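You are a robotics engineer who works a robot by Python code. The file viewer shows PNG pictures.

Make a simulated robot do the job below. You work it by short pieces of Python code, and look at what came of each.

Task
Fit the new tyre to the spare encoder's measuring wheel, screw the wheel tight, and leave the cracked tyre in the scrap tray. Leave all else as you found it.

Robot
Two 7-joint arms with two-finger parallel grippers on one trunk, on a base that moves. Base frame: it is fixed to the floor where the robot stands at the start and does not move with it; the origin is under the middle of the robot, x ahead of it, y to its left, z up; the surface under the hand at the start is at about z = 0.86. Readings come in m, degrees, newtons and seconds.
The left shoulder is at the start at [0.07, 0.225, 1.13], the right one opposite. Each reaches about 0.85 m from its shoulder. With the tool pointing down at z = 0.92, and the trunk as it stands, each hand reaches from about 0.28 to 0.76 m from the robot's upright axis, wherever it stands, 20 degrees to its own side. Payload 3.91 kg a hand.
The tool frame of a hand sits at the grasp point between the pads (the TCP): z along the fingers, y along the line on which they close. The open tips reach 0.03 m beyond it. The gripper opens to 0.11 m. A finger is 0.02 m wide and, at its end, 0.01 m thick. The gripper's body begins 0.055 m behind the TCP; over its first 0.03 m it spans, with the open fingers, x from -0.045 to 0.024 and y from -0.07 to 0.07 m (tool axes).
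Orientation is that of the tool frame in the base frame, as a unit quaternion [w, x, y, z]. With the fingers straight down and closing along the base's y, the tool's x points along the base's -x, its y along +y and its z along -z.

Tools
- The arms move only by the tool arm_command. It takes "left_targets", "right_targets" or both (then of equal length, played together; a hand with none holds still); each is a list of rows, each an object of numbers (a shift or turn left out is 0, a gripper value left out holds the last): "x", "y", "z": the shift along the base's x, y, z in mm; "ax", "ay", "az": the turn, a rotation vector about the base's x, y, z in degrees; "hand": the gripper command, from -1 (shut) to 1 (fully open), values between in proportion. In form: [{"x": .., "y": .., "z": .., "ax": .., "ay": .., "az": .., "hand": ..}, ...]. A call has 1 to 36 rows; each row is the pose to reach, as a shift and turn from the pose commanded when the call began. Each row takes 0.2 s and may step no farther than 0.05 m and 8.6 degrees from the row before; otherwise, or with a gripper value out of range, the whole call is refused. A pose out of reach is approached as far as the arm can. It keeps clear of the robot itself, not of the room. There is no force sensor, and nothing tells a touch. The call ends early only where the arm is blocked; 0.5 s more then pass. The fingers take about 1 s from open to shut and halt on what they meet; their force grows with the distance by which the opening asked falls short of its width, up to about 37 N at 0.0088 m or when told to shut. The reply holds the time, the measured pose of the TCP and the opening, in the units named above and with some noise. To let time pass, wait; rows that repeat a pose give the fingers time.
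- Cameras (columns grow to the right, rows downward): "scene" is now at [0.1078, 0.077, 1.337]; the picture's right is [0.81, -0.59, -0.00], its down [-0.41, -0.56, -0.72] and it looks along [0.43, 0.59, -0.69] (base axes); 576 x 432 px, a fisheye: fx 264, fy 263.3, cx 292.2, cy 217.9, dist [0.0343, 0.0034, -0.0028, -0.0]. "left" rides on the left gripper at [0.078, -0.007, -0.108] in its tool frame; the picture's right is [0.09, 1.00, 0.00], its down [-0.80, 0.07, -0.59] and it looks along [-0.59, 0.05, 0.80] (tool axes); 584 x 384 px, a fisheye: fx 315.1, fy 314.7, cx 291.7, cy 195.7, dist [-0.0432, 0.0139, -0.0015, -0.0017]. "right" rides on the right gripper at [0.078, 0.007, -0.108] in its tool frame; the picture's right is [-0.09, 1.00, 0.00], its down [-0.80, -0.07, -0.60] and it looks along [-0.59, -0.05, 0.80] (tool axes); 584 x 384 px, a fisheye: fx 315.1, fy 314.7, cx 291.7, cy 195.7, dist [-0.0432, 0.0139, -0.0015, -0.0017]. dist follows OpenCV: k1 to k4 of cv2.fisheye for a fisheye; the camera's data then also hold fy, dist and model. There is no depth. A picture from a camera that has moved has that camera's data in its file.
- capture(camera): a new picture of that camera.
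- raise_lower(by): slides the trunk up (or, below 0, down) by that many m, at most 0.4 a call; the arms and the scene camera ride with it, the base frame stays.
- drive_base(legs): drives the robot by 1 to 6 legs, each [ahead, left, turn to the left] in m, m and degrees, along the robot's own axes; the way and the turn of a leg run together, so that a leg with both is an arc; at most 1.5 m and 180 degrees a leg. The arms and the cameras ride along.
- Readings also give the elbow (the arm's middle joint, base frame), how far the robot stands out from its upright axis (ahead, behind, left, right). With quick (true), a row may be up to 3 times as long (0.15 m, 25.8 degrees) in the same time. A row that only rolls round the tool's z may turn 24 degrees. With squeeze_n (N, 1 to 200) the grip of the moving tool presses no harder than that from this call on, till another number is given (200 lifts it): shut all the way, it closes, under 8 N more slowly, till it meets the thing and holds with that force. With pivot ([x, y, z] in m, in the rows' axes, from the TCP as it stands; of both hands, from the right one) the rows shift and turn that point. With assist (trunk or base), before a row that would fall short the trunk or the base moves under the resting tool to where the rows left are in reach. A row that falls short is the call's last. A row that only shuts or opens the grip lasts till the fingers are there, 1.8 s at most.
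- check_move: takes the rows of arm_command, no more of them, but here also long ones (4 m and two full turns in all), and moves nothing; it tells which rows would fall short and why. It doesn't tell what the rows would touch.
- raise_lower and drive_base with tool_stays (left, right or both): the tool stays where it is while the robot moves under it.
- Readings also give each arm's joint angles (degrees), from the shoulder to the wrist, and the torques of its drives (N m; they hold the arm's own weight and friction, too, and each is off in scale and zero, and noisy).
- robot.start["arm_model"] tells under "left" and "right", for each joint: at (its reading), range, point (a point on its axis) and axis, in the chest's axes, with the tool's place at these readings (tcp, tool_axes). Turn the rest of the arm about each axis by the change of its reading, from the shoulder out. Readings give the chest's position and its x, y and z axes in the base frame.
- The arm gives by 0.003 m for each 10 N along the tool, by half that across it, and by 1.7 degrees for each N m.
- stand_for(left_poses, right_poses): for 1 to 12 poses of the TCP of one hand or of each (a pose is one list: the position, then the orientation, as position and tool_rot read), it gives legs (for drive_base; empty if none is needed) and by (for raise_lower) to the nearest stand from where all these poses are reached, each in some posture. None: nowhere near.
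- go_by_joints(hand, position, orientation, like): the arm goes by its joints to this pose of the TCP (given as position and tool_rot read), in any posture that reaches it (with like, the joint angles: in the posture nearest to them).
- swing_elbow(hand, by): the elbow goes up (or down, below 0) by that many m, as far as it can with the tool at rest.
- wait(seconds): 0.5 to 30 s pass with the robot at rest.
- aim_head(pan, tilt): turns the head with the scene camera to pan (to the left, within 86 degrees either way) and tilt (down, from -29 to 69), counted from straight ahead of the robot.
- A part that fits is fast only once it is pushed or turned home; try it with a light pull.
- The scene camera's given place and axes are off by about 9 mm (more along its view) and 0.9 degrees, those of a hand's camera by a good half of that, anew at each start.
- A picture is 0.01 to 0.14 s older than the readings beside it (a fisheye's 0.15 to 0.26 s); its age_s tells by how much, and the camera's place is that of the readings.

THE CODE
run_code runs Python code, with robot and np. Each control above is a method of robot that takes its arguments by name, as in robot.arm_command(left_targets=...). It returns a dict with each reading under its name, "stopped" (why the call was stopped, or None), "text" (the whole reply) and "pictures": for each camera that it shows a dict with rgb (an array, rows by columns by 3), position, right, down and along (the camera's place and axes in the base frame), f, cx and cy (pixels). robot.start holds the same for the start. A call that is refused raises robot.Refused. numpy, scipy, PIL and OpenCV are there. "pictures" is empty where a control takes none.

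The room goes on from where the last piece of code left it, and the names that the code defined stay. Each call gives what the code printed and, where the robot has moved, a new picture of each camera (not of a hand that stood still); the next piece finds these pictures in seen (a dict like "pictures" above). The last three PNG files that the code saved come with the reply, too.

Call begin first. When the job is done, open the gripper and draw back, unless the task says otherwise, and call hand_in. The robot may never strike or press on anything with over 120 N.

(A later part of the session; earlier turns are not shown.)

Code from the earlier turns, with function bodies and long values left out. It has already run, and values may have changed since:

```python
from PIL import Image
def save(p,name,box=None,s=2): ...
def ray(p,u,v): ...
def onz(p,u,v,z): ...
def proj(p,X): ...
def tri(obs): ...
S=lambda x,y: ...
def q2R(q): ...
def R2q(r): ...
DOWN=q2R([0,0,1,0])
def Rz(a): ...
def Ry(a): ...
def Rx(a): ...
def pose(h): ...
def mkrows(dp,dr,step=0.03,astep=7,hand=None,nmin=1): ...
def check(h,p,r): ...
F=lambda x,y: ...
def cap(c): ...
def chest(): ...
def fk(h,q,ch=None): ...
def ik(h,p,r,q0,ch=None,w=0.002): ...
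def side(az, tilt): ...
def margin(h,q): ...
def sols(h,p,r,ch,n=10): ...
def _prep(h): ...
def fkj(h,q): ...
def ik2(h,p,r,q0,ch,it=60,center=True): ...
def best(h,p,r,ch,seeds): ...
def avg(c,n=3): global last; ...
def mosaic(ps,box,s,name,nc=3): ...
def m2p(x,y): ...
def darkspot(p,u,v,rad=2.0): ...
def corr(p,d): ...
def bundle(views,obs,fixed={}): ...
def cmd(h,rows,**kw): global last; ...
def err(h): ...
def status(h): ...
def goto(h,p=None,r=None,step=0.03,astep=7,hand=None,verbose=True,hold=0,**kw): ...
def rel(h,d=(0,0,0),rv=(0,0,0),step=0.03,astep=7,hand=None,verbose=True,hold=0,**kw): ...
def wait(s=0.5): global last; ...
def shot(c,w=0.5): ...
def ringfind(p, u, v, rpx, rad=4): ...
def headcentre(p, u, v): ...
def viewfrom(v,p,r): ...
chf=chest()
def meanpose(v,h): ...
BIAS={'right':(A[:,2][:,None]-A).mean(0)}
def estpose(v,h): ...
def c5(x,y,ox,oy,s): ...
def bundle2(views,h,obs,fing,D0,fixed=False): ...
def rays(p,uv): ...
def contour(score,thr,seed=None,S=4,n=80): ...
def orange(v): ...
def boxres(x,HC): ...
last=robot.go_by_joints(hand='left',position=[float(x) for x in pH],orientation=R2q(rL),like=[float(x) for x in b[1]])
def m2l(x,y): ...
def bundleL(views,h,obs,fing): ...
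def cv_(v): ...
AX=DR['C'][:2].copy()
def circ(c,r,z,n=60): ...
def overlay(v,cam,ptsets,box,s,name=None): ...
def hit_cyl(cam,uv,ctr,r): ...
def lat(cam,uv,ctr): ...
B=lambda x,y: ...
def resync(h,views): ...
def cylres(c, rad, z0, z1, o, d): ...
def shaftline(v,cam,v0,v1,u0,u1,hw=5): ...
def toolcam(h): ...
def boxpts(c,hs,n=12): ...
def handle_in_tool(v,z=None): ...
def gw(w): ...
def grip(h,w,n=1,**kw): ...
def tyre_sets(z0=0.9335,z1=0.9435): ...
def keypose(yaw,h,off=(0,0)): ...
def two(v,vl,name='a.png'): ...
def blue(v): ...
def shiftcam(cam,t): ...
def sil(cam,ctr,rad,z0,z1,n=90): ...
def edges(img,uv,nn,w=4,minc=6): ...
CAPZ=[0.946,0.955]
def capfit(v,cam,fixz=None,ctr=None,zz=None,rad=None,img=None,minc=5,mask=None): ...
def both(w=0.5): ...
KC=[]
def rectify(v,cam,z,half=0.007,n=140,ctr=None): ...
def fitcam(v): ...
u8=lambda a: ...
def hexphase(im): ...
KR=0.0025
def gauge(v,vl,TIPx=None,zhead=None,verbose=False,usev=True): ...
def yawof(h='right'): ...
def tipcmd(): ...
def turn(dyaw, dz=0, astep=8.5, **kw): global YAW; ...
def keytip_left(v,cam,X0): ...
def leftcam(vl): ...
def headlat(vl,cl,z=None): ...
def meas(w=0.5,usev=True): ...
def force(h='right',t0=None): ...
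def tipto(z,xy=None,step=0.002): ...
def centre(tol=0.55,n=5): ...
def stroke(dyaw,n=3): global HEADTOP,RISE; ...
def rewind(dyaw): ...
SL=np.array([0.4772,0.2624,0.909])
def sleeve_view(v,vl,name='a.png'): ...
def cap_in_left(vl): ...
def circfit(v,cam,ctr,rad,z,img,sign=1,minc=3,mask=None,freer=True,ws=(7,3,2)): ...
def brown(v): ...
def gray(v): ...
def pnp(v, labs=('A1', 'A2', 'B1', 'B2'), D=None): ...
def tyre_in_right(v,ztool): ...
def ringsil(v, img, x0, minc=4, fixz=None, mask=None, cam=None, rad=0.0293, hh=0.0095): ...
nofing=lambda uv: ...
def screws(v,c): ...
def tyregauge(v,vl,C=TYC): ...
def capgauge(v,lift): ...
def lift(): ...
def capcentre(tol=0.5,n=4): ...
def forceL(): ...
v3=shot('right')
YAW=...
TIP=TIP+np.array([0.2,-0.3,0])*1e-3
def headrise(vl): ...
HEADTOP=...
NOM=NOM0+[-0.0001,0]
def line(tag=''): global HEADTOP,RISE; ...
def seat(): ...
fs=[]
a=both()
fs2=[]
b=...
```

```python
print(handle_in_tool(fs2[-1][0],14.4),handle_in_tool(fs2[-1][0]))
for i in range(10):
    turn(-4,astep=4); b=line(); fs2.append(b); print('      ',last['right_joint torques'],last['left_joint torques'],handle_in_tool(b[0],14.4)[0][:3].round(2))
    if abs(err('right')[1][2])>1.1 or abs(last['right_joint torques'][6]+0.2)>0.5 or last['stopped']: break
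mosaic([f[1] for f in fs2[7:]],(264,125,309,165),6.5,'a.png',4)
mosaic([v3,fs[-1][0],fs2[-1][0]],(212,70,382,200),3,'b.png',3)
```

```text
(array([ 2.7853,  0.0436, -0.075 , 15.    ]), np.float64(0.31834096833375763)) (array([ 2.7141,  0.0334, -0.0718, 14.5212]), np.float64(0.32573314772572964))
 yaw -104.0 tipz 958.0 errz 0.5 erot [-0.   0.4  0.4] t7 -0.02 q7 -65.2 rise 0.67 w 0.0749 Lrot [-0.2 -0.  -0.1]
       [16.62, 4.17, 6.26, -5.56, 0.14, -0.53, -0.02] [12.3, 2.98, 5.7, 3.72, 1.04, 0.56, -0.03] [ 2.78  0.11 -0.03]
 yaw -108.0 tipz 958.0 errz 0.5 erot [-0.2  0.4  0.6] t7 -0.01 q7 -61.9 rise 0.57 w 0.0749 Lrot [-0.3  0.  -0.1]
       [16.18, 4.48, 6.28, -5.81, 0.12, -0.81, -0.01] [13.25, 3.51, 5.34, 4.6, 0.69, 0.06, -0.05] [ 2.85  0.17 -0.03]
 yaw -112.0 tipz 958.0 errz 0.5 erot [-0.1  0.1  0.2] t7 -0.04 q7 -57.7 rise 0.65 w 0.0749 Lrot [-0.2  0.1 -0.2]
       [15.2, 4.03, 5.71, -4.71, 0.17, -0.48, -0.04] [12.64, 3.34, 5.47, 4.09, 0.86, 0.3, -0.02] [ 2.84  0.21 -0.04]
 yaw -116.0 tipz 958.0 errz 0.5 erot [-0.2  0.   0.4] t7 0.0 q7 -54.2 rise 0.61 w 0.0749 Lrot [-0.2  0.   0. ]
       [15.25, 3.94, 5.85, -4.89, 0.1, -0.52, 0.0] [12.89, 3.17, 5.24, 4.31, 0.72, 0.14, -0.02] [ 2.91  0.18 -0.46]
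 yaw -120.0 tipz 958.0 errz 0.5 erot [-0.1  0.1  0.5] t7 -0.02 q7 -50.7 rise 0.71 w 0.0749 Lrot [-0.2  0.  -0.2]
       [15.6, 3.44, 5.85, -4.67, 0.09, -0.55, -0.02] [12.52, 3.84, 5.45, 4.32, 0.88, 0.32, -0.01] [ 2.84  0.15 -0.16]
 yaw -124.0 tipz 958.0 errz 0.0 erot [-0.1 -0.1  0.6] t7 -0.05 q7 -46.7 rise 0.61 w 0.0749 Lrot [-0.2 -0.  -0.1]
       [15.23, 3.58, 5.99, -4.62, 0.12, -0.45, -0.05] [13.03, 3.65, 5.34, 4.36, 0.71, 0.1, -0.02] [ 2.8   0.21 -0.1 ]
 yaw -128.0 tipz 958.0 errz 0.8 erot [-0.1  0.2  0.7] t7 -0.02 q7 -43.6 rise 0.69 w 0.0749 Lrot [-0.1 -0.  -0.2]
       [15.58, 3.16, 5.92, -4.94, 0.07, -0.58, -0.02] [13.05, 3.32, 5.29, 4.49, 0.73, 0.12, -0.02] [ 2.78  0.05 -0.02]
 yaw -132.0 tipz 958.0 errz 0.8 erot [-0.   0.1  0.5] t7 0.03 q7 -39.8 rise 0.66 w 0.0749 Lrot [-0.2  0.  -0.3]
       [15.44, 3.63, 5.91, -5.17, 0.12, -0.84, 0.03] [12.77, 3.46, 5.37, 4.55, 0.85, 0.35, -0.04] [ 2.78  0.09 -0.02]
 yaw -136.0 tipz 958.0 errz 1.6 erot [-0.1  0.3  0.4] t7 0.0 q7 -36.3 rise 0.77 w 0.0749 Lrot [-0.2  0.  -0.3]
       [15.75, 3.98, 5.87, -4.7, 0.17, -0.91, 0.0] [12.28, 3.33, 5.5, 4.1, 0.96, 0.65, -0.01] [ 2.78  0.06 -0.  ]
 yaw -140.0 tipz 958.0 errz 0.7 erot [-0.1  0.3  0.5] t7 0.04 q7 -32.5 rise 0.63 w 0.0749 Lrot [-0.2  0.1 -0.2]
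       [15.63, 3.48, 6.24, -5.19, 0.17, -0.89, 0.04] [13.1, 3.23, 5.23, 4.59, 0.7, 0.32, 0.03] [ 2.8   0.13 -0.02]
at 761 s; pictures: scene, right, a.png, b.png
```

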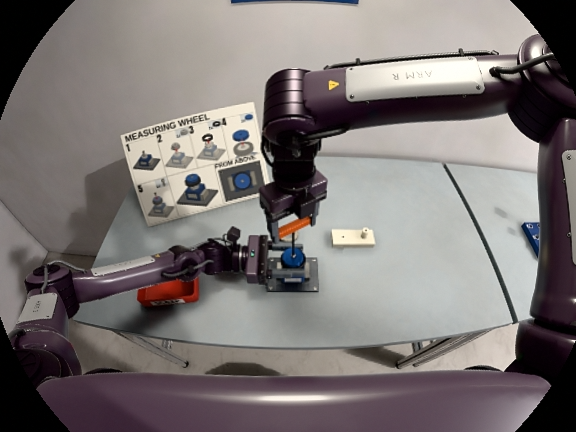

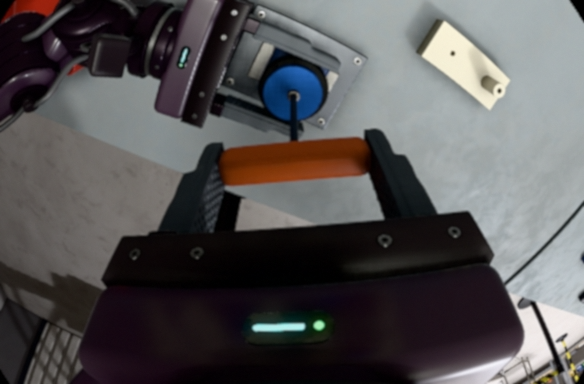

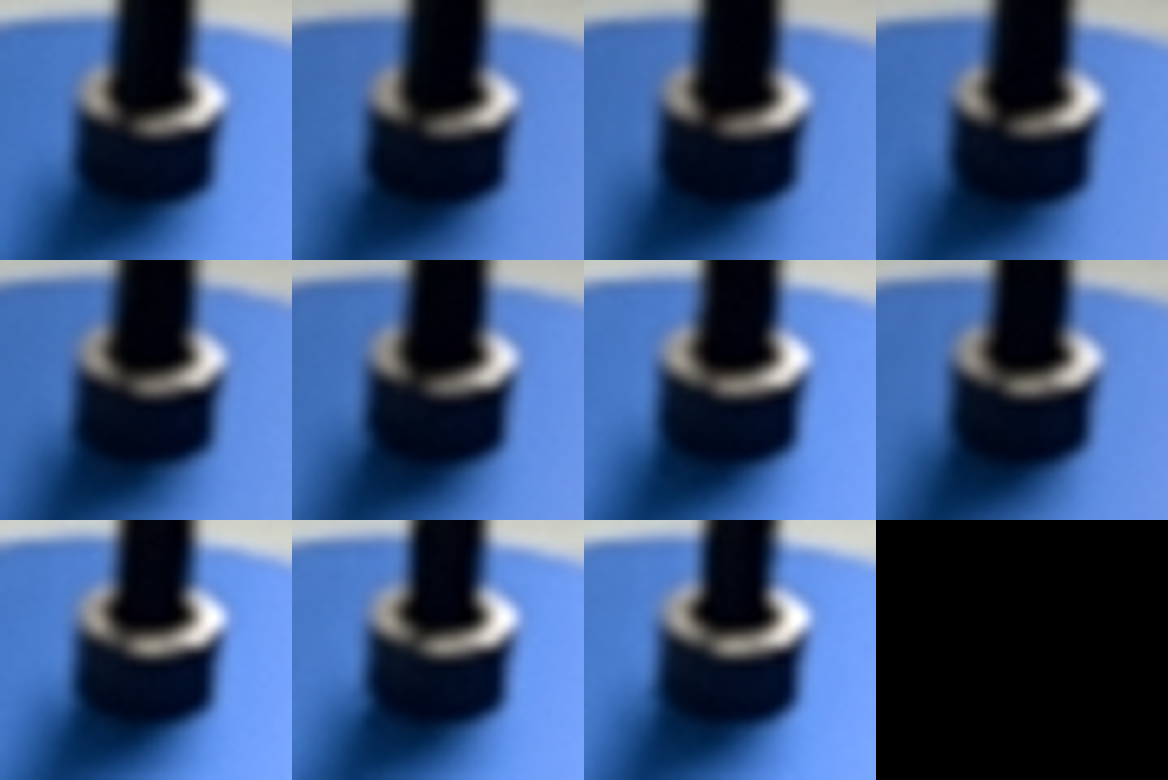

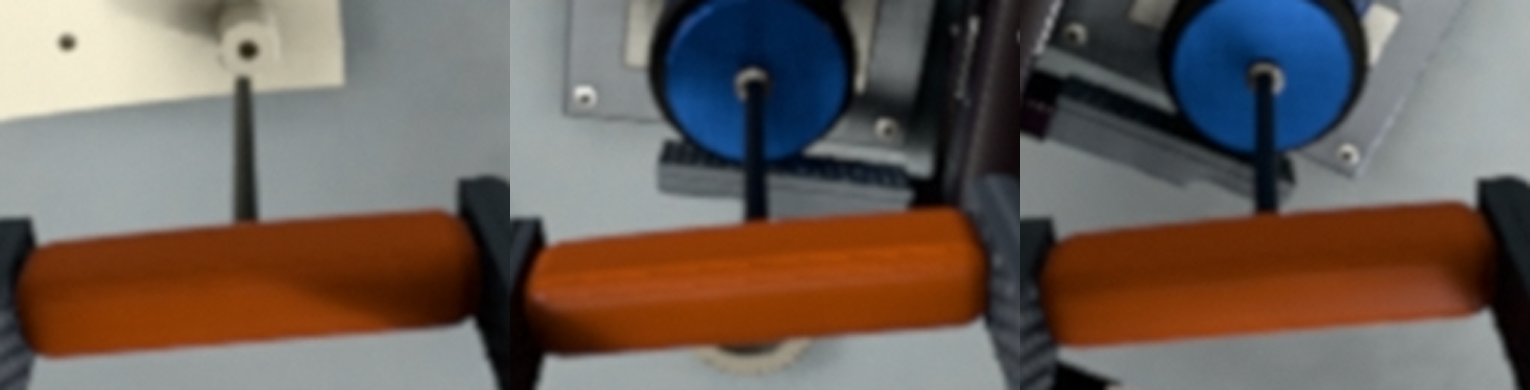

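```python
for i in range(16):
    turn(-6,astep=3); b=line(); fs2.append(b); print('      ',last['right_joint torques'],last['left_joint torques'])
    if abs(err('right')[1][2])>1.4 or abs(last['right_joint torques'][6]+0.2)>0.6 or last['stopped']: break
two(*b);
```

```text
yaw -146.0 tipz 958.0 errz 0.7 erot [-0.2  0.3  0.4] t7 0.08 q7 -27.1 rise 0.63 w 0.0749 Lrot [-0.2  0.  -0.1]
       [15.75, 3.29, 6.02, -5.0, 0.01, -0.97, 0.08] [12.52, 3.14, 5.44, 4.26, 0.9, 0.51, -0.07]
 yaw -152.0 tipz 958.0 errz 0.7 erot [-0.1  0.2  0.4] t7 0.0 q7 -21.2 rise 0.77 w 0.0749 Lrot [-0.2  0.  -0.3]
       [15.68, 3.05, 6.27, -5.05, 0.15, -0.71, 0.0] [12.43, 3.13, 5.56, 4.13, 0.96, 0.58, 0.0]
 yaw -158.0 tipz 958.0 errz 0.7 erot [-0.   0.2  0.6] t7 0.01 q7 -16.0 rise 0.67 w 0.0749 Lrot [-0.1  0.1 -0.1]
       [16.0, 3.22, 6.26, -4.98, 0.04, -0.9, 0.01] [13.03, 3.26, 5.36, 4.42, 0.82, 0.31, -0.03]
 yaw -164.0 tipz 958.0 errz 0.6 erot [-0.2  0.1  0.4] t7 0.08 q7 -10.0 rise 0.79 w 0.0749 Lrot [-0.2 -0.  -0.4]
       [15.94, 3.16, 6.22, -4.76, 0.09, -0.91, 0.08] [13.15, 3.31, 5.25, 4.55, 0.75, 0.24, -0.04]
 yaw -170.0 tipz 958.0 errz 0.6 erot [-0.   0.1  0.9] t7 0.05 q7 -4.7 rise 0.63 w 0.0749 Lrot [-0.2  0.  -0.3]
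       [15.69, 3.59, 6.36, -4.77, 0.03, -0.76, 0.05] [13.12, 3.3, 5.49, 4.46, 0.77, 0.16, 0.03]
 yaw -176.0 tipz 958.0 errz 0.6 erot [-0.1  0.1  0.8] t7 0.15 q7 0.9 rise 0.73 w 0.0749 Lrot [-0.2  0.  -0.4]
       [15.4, 3.19, 5.52, -4.2, -0.21, -0.95, 0.15] [13.23, 3.65, 5.31, 4.55, 0.78, 0.3, -0.08]
 yaw -182.0 tipz 958.0 errz 0.6 erot [0.1 0.2 0.4] t7 0.09 q7 6.7 rise 0.79 w 0.0749 Lrot [-0.2  0.1 -0.5]
       [16.06, 3.38, 6.02, -4.28, -0.28, -0.87, 0.09] [12.59, 3.4, 5.64, 3.99, 1.06, 0.54, -0.05]
 yaw -188.0 tipz 958.0 errz 0.6 erot [0.  0.1 0.5] t7 0.07 q7 12.3 rise 0.73 w 0.0749 Lrot [-0.2 -0.  -0.4]
       [16.01, 2.95, 6.47, -4.37, 0.02, -0.77, 0.07] [12.64, 2.91, 5.77, 4.12, 0.98, 0.36, 0.0]
 yaw -194.0 tipz 958.0 errz 0.6 erot [0.  0.2 0.7] t7 0.14 q7 17.7 rise 0.72 w 0.0749 Lrot [-0.2  0.1 -0.2]
       [15.99, 3.33, 6.49, -4.23, -0.27, -0.82, 0.14] [13.29, 3.58, 5.59, 4.36, 0.82, 0.12, -0.03]
 yaw -200.0 tipz 958.0 errz 0.6 erot [-0.1  0.1  0.8] t7 0.09 q7 24.7 rise 0.63 w 0.0749 Lrot [-0.1  0.1 -0.4]
       [16.21, 3.14, 6.39, -4.46, -0.01, -0.82, 0.09] [12.35, 3.41, 5.77, 4.21, 1.08, 0.4, -0.01]
 yaw -206.0 tipz 958.0 errz 0.6 erot [-0.1  0.2  0.9] t7 0.13 q7 30.2 rise 0.6 w 0.0749 Lrot [-0.1  0.1 -0.4]
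       [16.03, 3.59, 5.93, -4.36, -0.32, -0.83, 0.13] [12.77, 3.55, 5.65, 4.31, 0.96, 0.43, -0.02]
 yaw -212.0 tipz 958.0 errz 0.2 erot [-0.1 -0.1  0.7] t7 0.09 q7 36.6 rise 0.57 w 0.0749 Lrot [-0.3  0.  -0.3]
       [15.57, 3.93, 5.77, -4.36, -0.3, -0.68, 0.09] [12.89, 2.97, 5.76, 3.99, 0.93, 0.34, 0.01]
 yaw -218.0 tipz 958.0 errz 2.1 erot [-0.1  0.1  0.7] t7 0.28 q7 41.9 rise 0.59 w 0.0749 Lrot [-0.2 -0.  -0.1]
       [15.62, 4.04, 6.27, -4.29, -0.75, -0.57, 0.28] [12.52, 3.93, 5.85, 4.3, 1.02, 0.32, -0.03]
 yaw -224.0 tipz 958.0 errz 2.1 erot [-0.2  0.2  0.4] t7 -0.01 q7 48.9 rise 0.6 w 0.0749 Lrot [-0.2 -0.  -0.1]
       [15.45, 3.58, 6.6, -4.3, -0.21, -0.58, -0.01] [12.57, 3.46, 5.8, 4.25, 1.02, 0.26, -0.02]
 yaw -230.0 tipz 958.0 errz 2.1 erot [0.  0.4 0.1] t7 -0.24 q7 55.3 rise 0.66 w 0.0749 Lrot [-0.2  0.  -0.2]
       [15.48, 3.71, 6.15, -4.03, -0.51, -0.64, -0.24] [12.58, 3.96, 5.81, 4.38, 0.97, 0.27, -0.02]
 yaw -236.0 tipz 958.0 errz 2.1 erot [-0.   0.2 -0.5] t7 -0.3 q7 61.4 rise 0.72 w 0.0749 Lrot [-0.2  0.1 -0. ]
       [15.2, 3.53, 6.08, -3.68, -0.49, -0.61, -0.3] [12.54, 3.97, 5.79, 4.37, 1.04, 0.3, -0.03]
at 780 s; pictures: scene, right, a.png
```

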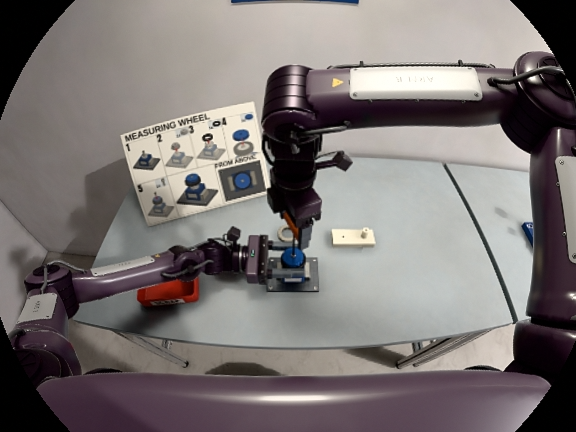

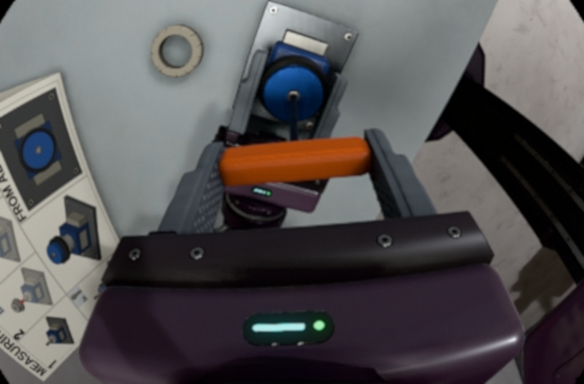

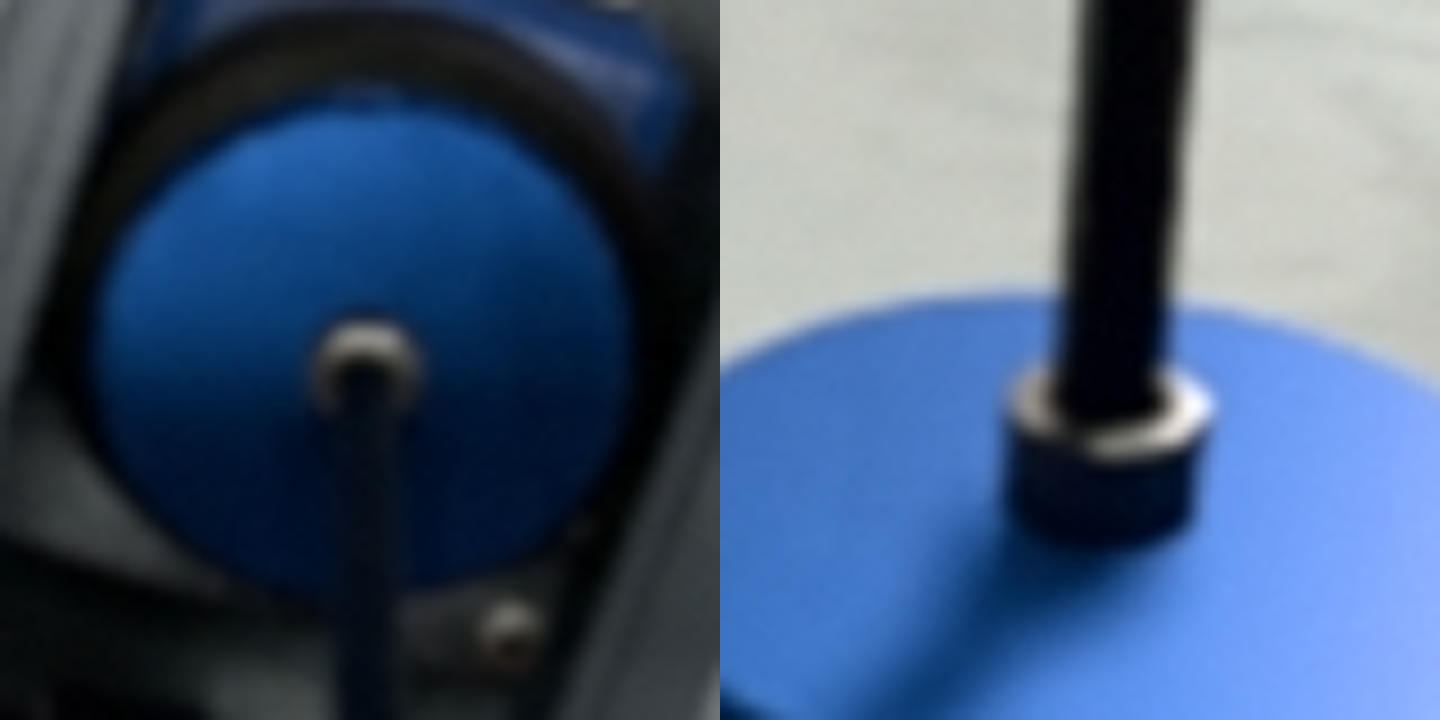

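```python
for i in range(20):
    turn(-3,astep=3); b=line(); fs2.append(b); print('      ',last['right_joint torques'])
    if last['right_joint torques'][6]>0.17 or abs(err('right')[1][2])>1.4 or last['stopped']: break
two(*b);
```

```text
yaw -239.0 tipz 958.0 errz 2.1 erot [ 0.1  0.1 -0.2] t7 -0.24 q7 64.2 rise 0.66 w 0.0749 Lrot [-0.2  0.1 -0. ]
       [15.7, 2.31, 6.73, -3.68, 0.0, -0.51, -0.24]
 yaw -242.0 tipz 958.0 errz 2.2 erot [-0.2  0.1  0.2] t7 -0.2 q7 66.6 rise 0.65 w 0.0749 Lrot [-0.2  0.1 -0. ]
       [15.89, 1.94, 6.79, -2.99, 0.12, -0.14, -0.2]
 yaw -245.0 tipz 958.0 errz 2.1 erot [-0.   0.2  0.3] t7 -0.17 q7 69.7 rise 0.76 w 0.0749 Lrot [-0.2  0.1 -0. ]
       [14.55, 2.35, 5.96, -2.92, -0.11, -0.16, -0.17]
 yaw -248.0 tipz 958.0 errz 2.1 erot [-0.1  0.3  0.3] t7 -0.16 q7 72.5 rise 0.75 w 0.0749 Lrot [-0.2  0.1 -0. ]
       [14.42, 2.39, 6.36, -2.95, 0.15, -0.15, -0.16]
 yaw -251.0 tipz 958.0 errz 2.1 erot [-0.   0.2  0.2] t7 -0.17 q7 75.3 rise 0.8 w 0.0749 Lrot [-0.2  0.1 -0. ]
       [15.61, 2.66, 6.92, -2.88, 0.13, -0.06, -0.17]
 yaw -254.0 tipz 958.0 errz 2.1 erot [-0.2  0.1  0.3] t7 -0.22 q7 78.3 rise 0.82 w 0.0749 Lrot [-0.2  0.1 -0. ]
       [15.53, 2.8, 7.08, -3.05, 0.18, -0.06, -0.22]
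 yaw -257.0 tipz 958.0 errz 2.1 erot [-0.2  0.1  0.2] t7 -0.18 q7 81.7 rise 0.73 w 0.0749 Lrot [-0.2  0.   0. ]
       [15.6, 2.36, 6.71, -3.12, -0.06, -0.18, -0.18]
 yaw -260.0 tipz 958.0 errz -0.5 erot [-0.   0.3  0.2] t7 -0.19 q7 84.8 rise 0.75 w 0.0749 Lrot [-0.2  0.   0. ]
       [15.5, 3.01, 6.62, -3.28, -0.06, -0.19, -0.19]
 yaw -263.0 tipz 958.0 errz -0.5 erot [0.1 0.1 0.4] t7 -0.17 q7 87.7 rise 0.79 w 0.0749 Lrot [-0.2  0.   0. ]
       [15.85, 2.67, 6.31, -3.39, -0.36, -0.46, -0.17]
 yaw -266.0 tipz 958.0 errz -0.4 erot [-0.   0.3  0.3] t7 -0.08 q7 90.3 rise 0.66 w 0.0749 Lrot [-0.2 -0.  -0.1]
       [15.6, 3.27, 5.95, -3.05, -0.72, -0.21, -0.08]
 yaw -269.0 tipz 958.0 errz -0.4 erot [-0.1  0.1  0.5] t7 0.15 q7 93.7 rise 0.76 w 0.0749 Lrot [-0.1  0.1 -0.1]
       [15.14, 3.53, 5.63, -3.62, -0.95, -0.34, 0.15]
 yaw -272.0 tipz 958.0 errz -0.4 erot [-0.2  0.2  0.7] t7 0.24 q7 96.1 rise 0.65 w 0.0749 Lrot [-0.2  0.  -0.2]
       [15.38, 3.3, 5.9, -3.07, -0.79, -0.18, 0.24]
at 791 s; pictures: scene, right, a.png
```

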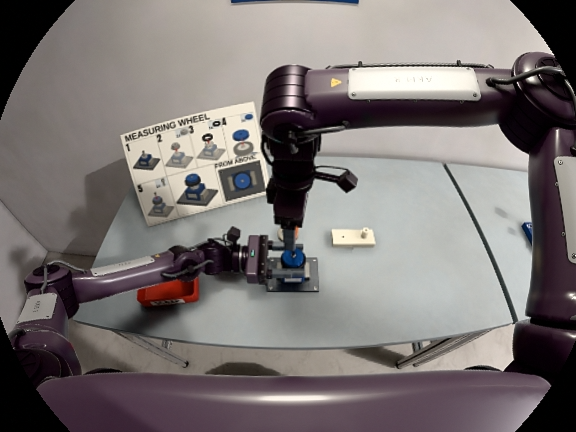

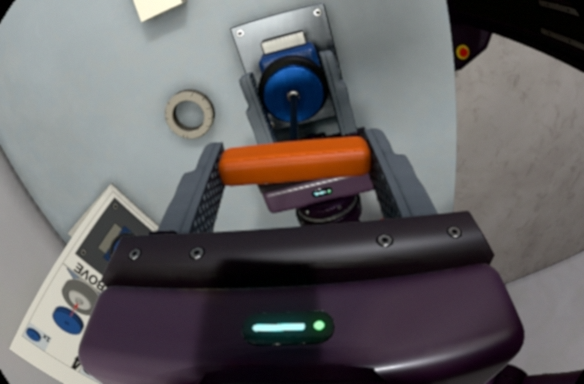

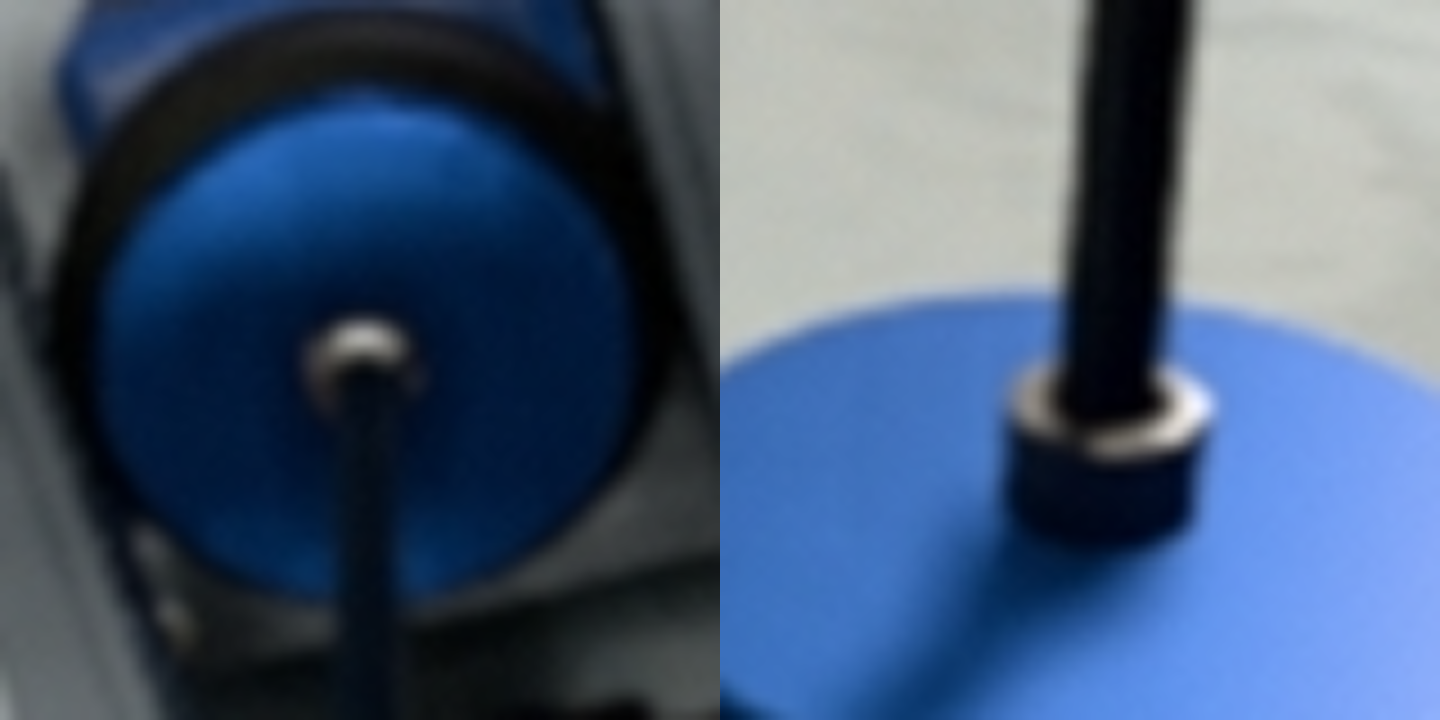

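```python
turn(9,astep=3); line()
grip('left',0.072); status('left'); b0=line()
for i in range(8):
    turn(-3,astep=3); b=line(); print('      ',last['right_joint torques'])
    if last['right_joint torques'][6]>0.17 or abs(err('right')[1][2])>1.4 or last['stopped']: break
mosaic([b0[1],b[1]],(204,100,364,240),4.5,'a.png',2)
```

```text
yaw -263.0 tipz 958.0 errz -0.4 erot [ 0.1  0.4 -0.1] t7 -0.15 q7 88.6 rise 0.64 w 0.0749 Lrot [-0.2 -0.  -0.1]
l t 793.9 cmd [0.3373 0.449  0.9377] ypr [100.  87.  -0.] err [-0.6  0.7 -0.2] [-0.4  0.1 -0.1] w 0.0718 q [  50   46  -90   91   -2   43 -132]
 yaw -263.0 tipz 958.0 errz -0.5 erot [ 0.1  0.4 -0.1] t7 -0.15 q7 88.6 rise 0.46 w 0.0749 Lrot [-0.2  0.1 -0. ]
 yaw -266.0 tipz 958.0 errz -0.5 erot [0.1 0.1 0.8] t7 -0.07 q7 90.8 rise 0.55 w 0.0749 Lrot [-0.2  0.1  0.2]
       [14.69, 3.19, 5.72, -3.18, -0.3, -0.44, -0.07]
 yaw -269.0 tipz 958.0 errz -0.5 erot [0.1 0.2 0.8] t7 0.12 q7 93.6 rise 0.55 w 0.0749 Lrot [-0.2  0.1 -0. ]
       [15.41, 3.83, 5.95, -3.67, -0.57, -0.43, 0.12]
 yaw -272.0 tipz 958.0 errz -0.5 erot [0.  0.2 0.5] t7 0.12 q7 96.5 rise 0.53 w 0.0749 Lrot [-0.4 -0.  -0.3]
       [15.03, 3.7, 5.93, -3.06, -0.72, -0.22, 0.12]
 yaw -275.0 tipz 958.0 errz -0.5 erot [0.1 0.4 0.9] t7 0.27 q7 99.0 rise 0.53 w 0.0749 Lrot [-0.4  0.1 -0.1]
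       [14.81, 3.63, 6.08, -3.46, -0.77, -0.11, 0.27]
at 799 s; pictures: scene, left, a.png
```

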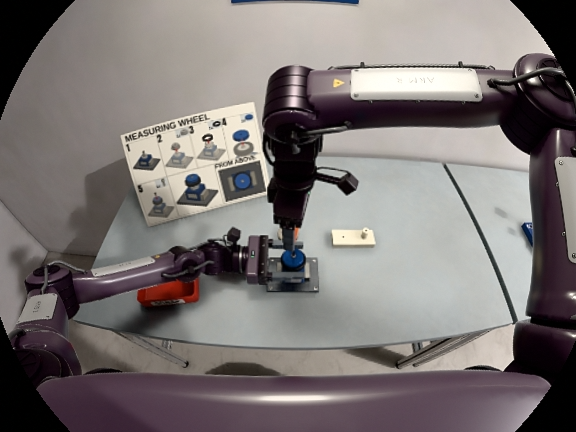

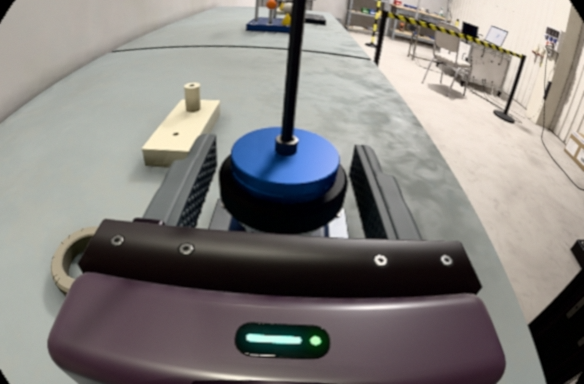

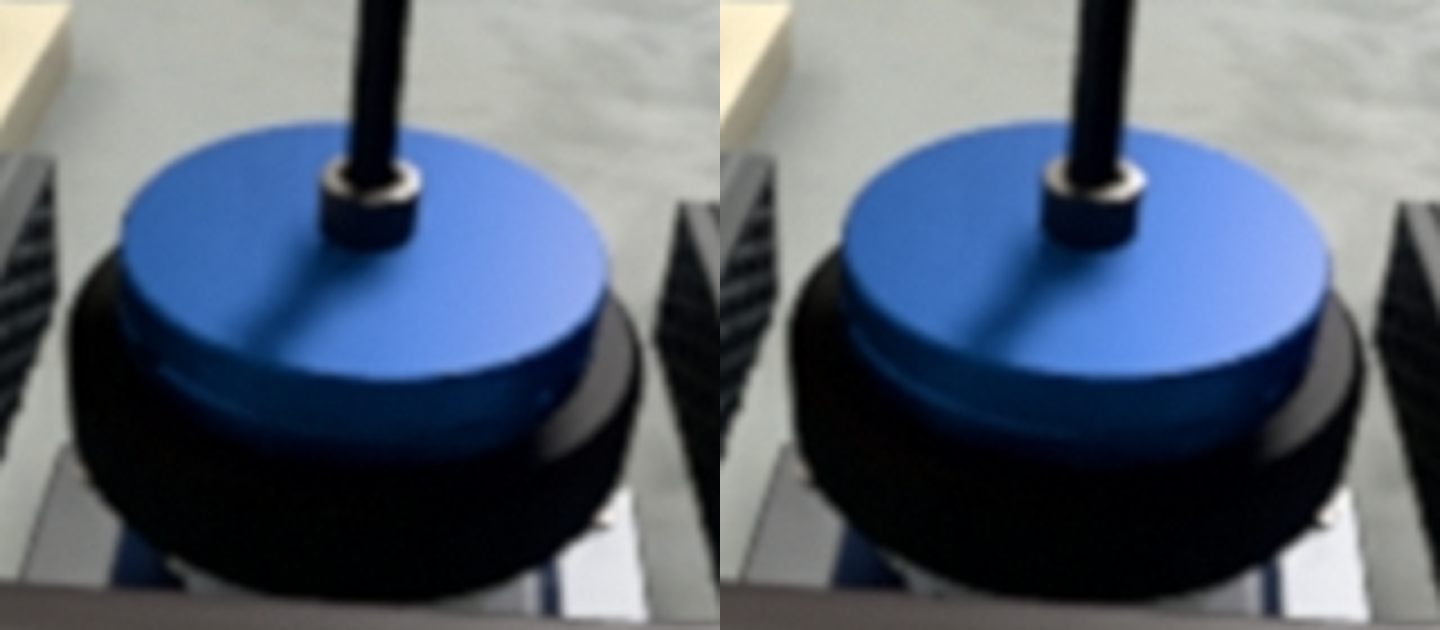

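```python
turn(18,astep=3); line(); TQ0=np.array(last['right_joint torques'])
for i in range(5):
    rel('right',(0,0,0.002),step=0.001,verbose=False); b=line(); f=force(); print(f.round(1))
    if f[2]>9: break
else:
    rel('right',(0,0,0.008),step=0.002,verbose=False); b=line()
two(*b); print(handle_in_tool(b[0],14.4))
```

```text
yaw -257.0 tipz 958.0 errz -0.5 erot [0.2 0.1 0.1] t7 -0.17 q7 82.7 rise 0.42 w 0.0749 Lrot [-0.4  0.   0.1]
 yaw -257.0 tipz 960.0 errz -2.4 erot [0.2 0.4 0.1] t7 -0.16 q7 82.5 rise 0.48 w 0.0749 Lrot [-0.4  0.   0.1]
[ 0.5 -0.1  4.5  0. ]
 yaw -257.0 tipz 962.0 errz -1.1 erot [-0.1  0.1 -0.2] t7 -0.16 q7 82.8 rise 0.58 w 0.0749 Lrot [-0.2  0.1 -0. ]
[-0.2  1.4  7.2  0. ]
 yaw -257.0 tipz 964.0 errz -0.4 erot [-0.1 -0.2 -0.1] t7 -0.18 q7 82.7 rise 0.44 w 0.0749 Lrot [-0.2  0.1 -0. ]
[-1.3  2.5  1.3 -0. ]
 yaw -257.0 tipz 966.0 errz 1.5 erot [-0.1 -0.2 -0.1] t7 -0.18 q7 82.7 rise 0.5 w 0.0749 Lrot [-0.2  0.1 -0. ]
[-1.3  2.5  1.6  0. ]
 yaw -257.0 tipz 968.0 errz -1.3 erot [-0.1 -0.2 -0.1] t7 -0.17 q7 82.7 rise 0.38 w 0.0749 Lrot [-0.2  0.1 -0. ]
[-1.3  2.4  1.9 -0. ]
 yaw -257.0 tipz 976.0 errz -1.1 erot [-0.1 -0.2 -0.1] t7 -0.2 q7 82.6 rise 0.32 w 0.0749 Lrot [-0.4  0.1 -0.1]
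(array([ 3.2506,  0.4425, -0.2829, 15.    ]), np.float64(0.40687595206873683))
at 808 s; pictures: scene, right, a.png
```

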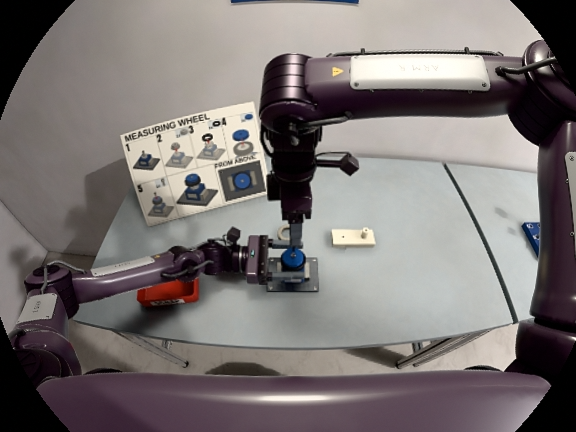

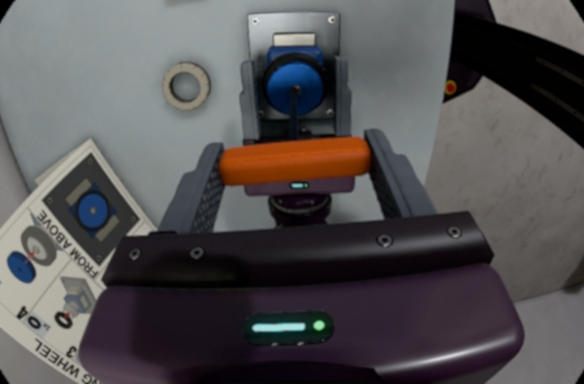

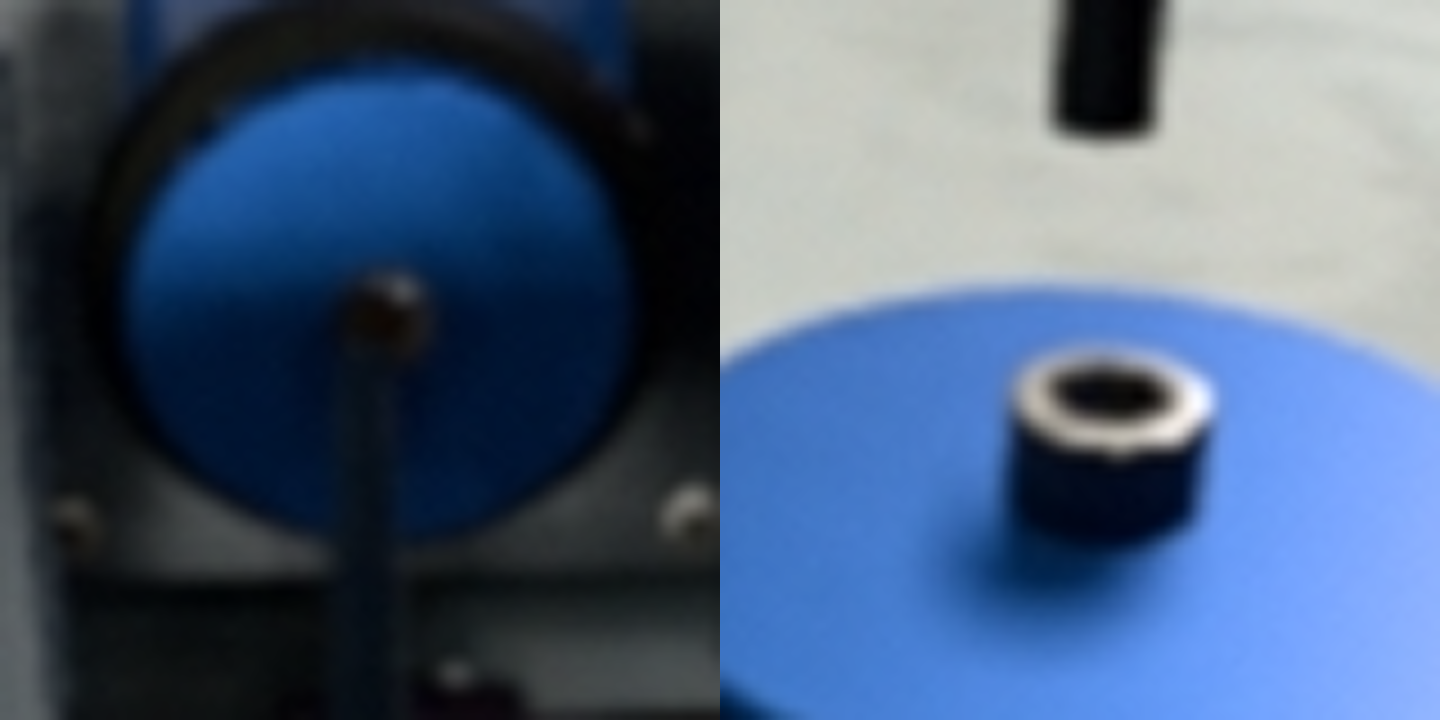

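```python
KC3=[(YAW,)+b]
tipto(0.98)
for d in [-60,85.4+60+45,-45]:
    turn(d); KC3.append((YAW,)+both())
rows=[];ys=[];sl=[];hz=[]
for yaw,v,vl in KC3:
    cl=leftcam(vl); p,r=estpose(v,'right'); c,t,n=pnp(v); tip=p+t*1e-3+r.apply(TIP)
    e,k,wd=keytip_left(vl,cl,tip+[0,0,-0.002]); dv=tip-cl['position'];dv[2]=0;dv/=np.linalg.norm(dv); latv=np.array([dv[1],-dv[0],0])
    u=proj(cl,np.array([tip,tip-dv*KR,tip+r.apply([0,0,-0.02])]))
    k0=(u[2,0]-u[0,0])/(u[2,1]-u[0,1])
    rows.append([r.apply([1,0,0])@latv,r.apply([0,1,0])@latv]); ys.append((np.polyval(k,u[0,1])-u[0,0])*0.39); sl.append(k[0]-k0); hz.append((e[1]-u[1,1])*0.42)
    print(yaw,n,t.round(1),'lat',round(ys[-1],2),'slope',round(sl[-1],4),'dz',round(hz[-1],2))
rows=np.array(rows); dT=np.linalg.lstsq(rows,ys,rcond=None)[0]; dA=np.linalg.lstsq(rows,np.array(sl)*0.93,rcond=None)[0]
print(dT,rows@dT-ys,'axis dir xy',dA,np.degrees(dA),np.mean(hz))
```

```text
-257.0 2 [ 1.1 -0.6 -0.4] lat 0.37 slope -0.0018 dz 0.08
-317.0 2 [-0.  -0.3 -0.2] lat -0.15 slope -0.0122 dz 0.19
-126.6 4 [ 0.2 -0.6 -1.2] lat -0.39 slope 0.0128 dz -0.29
-171.6 3 [ 0.5  0.  -0.2] lat 0.18 slope 0.0149 dz -0.03
[-0.1865  0.4002] [0.0371 0.2281 0.2408 0.0121] axis dir xy [-0.0134 -0.0024] [-0.7695 -0.1367] -0.012091086329287827
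at 820 s; pictures: scene, right
```

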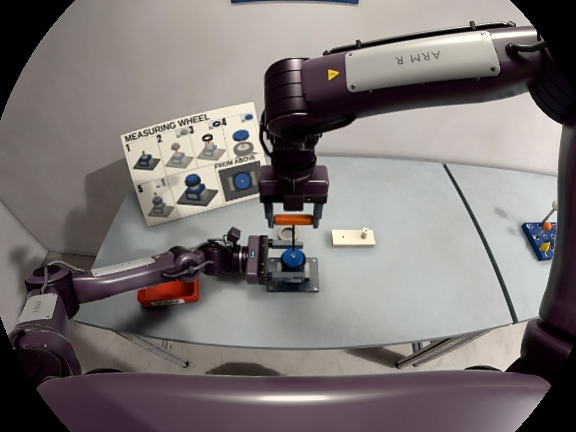

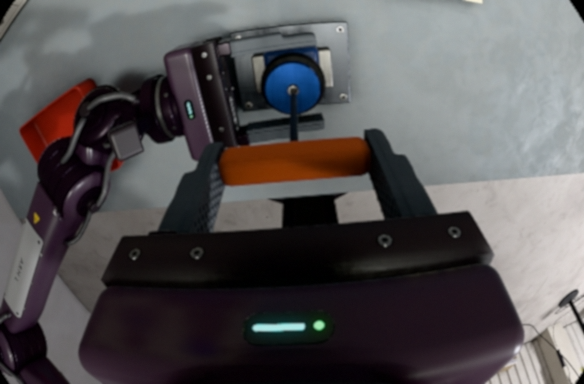

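```python
TIP=TIP+np.r_[dT,0]*1e-3
tipto(1.0,step=0.01)
rK2=Rz(8.4)*Ry(-0.6)*Rz(-180)*DOWN
goto('right',np.r_[SL[:2],1.0]-rK2.apply(TIP),rK2,step=0.025)
tipto(0.925,step=0.015); tipto(0.916,step=0.004)
a=both(); sleeve_view(*a); TQ0=np.array(last['right_joint torques'])
```

```text
r t 823.6 cmd [0.4766 0.2622 1.1194] ypr [-171.6    0.6    0. ] err [-0.  -2.   0.6] [-0.  -0.2  0.2] w 0.0749 q [ 131   26 -135   86  -68   37  -36]
at 827 s; pictures: scene, right, a.png
```

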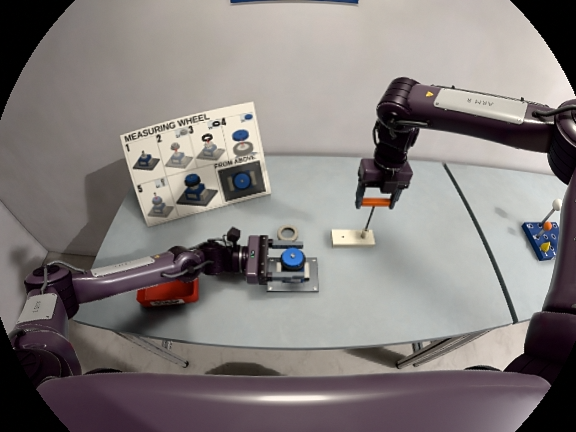

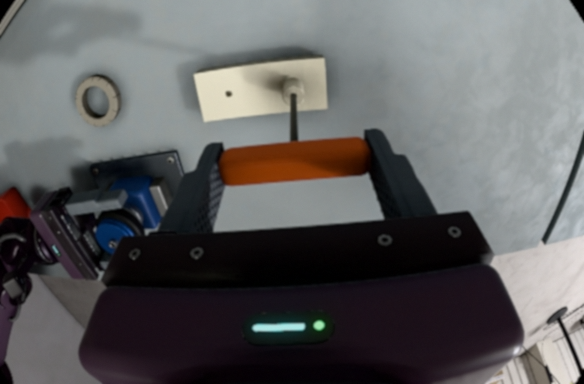

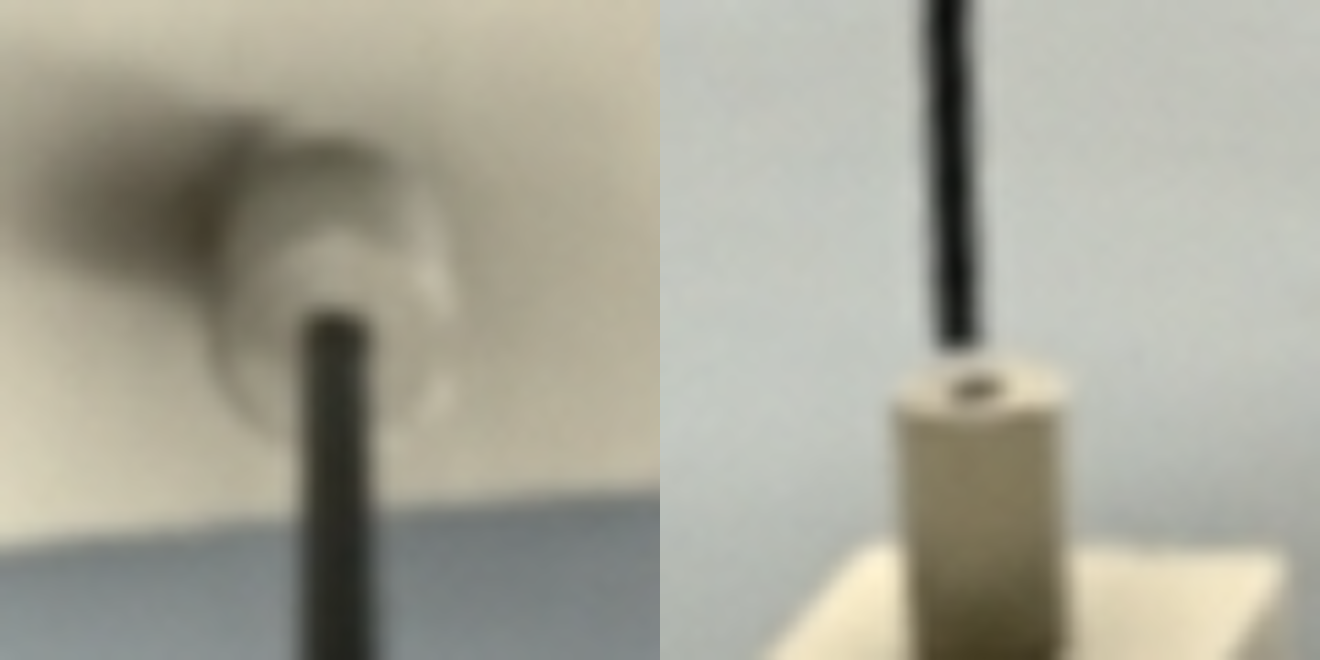

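```python
def sleeve_off(vl):
    g=gray(vl); rows_=np.arange(58,77)
    pts=shaftline(vl,None,56,76,189,190,6); k=np.polyfit(pts[:,1],pts[:,0],1)
    u=[]
    for vv in (92,94,96,98):
        a_,_=edges(-g,np.array([[199.,vv]]),np.array([[1.,0]]),3,3); b_,_=edges(-g,np.array([[185.,vv]]),np.array([[-1.,0]]),3,3); u.append((a_[0,0]+b_[0,0])/2)
    return np.polyval(k,85)-(np.mean(u)-0.035*10)
print(sleeve_off(a[1]))
for i in range(4):
    o=sleeve_off(a[1])
    if abs(o)<0.5: break
    rel('right',np.array([0.99,0.146,0])*o*0.7e-3,verbose=False); a=both(); print(sleeve_off(a[1]))
sleeve_view(*a); TQ0=np.array(last['right_joint torques'])
```

```text
-1.6573401905339722
-0.6475026197968248
0.10936037189617309
at 829 s; pictures: scene, a.png
```

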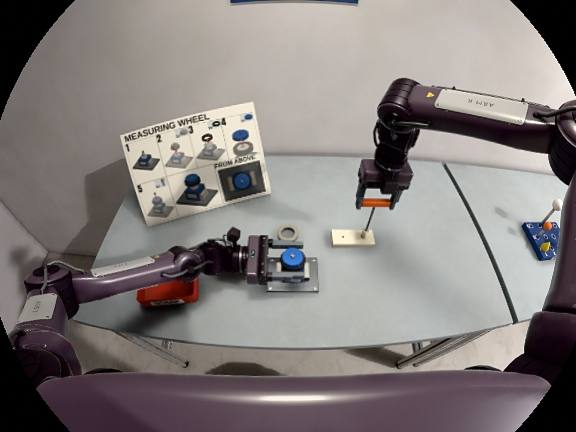

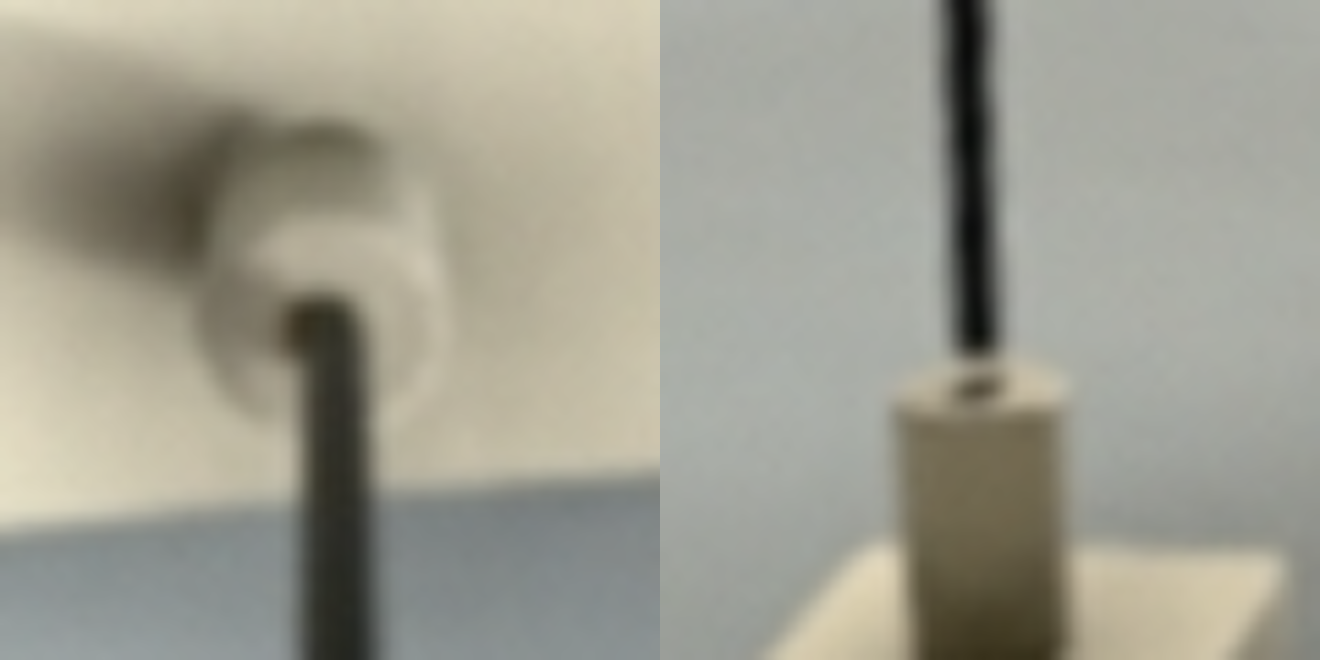

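```python
rel('right',(-0.0002,0.0008,-0.001),verbose=False); a=both(); print(sleeve_off(a[1])); TQ0=np.array(last['right_joint torques'])
tipto(0.909,step=0.0015); b=both(); status('right'); print(force())
Image.fromarray(np.vstack([sleeve_view(*a,None)[100:560],sleeve_view(*b,None)[100:560]])).save('a.png')
```

```text
-0.5400942271916165
r t 831.2 cmd [0.4748 0.2628 1.0284] ypr [-171.6    0.6    0. ] err [ 1.  -0.9  1. ] [-0.  -0.1  0.2] w 0.0749 q [ 118   29 -129   87  -66   24  -35]
[ 0.0542  0.6052 -0.2663  0.0153]
at 831 s; pictures: scene, right, a.png
```

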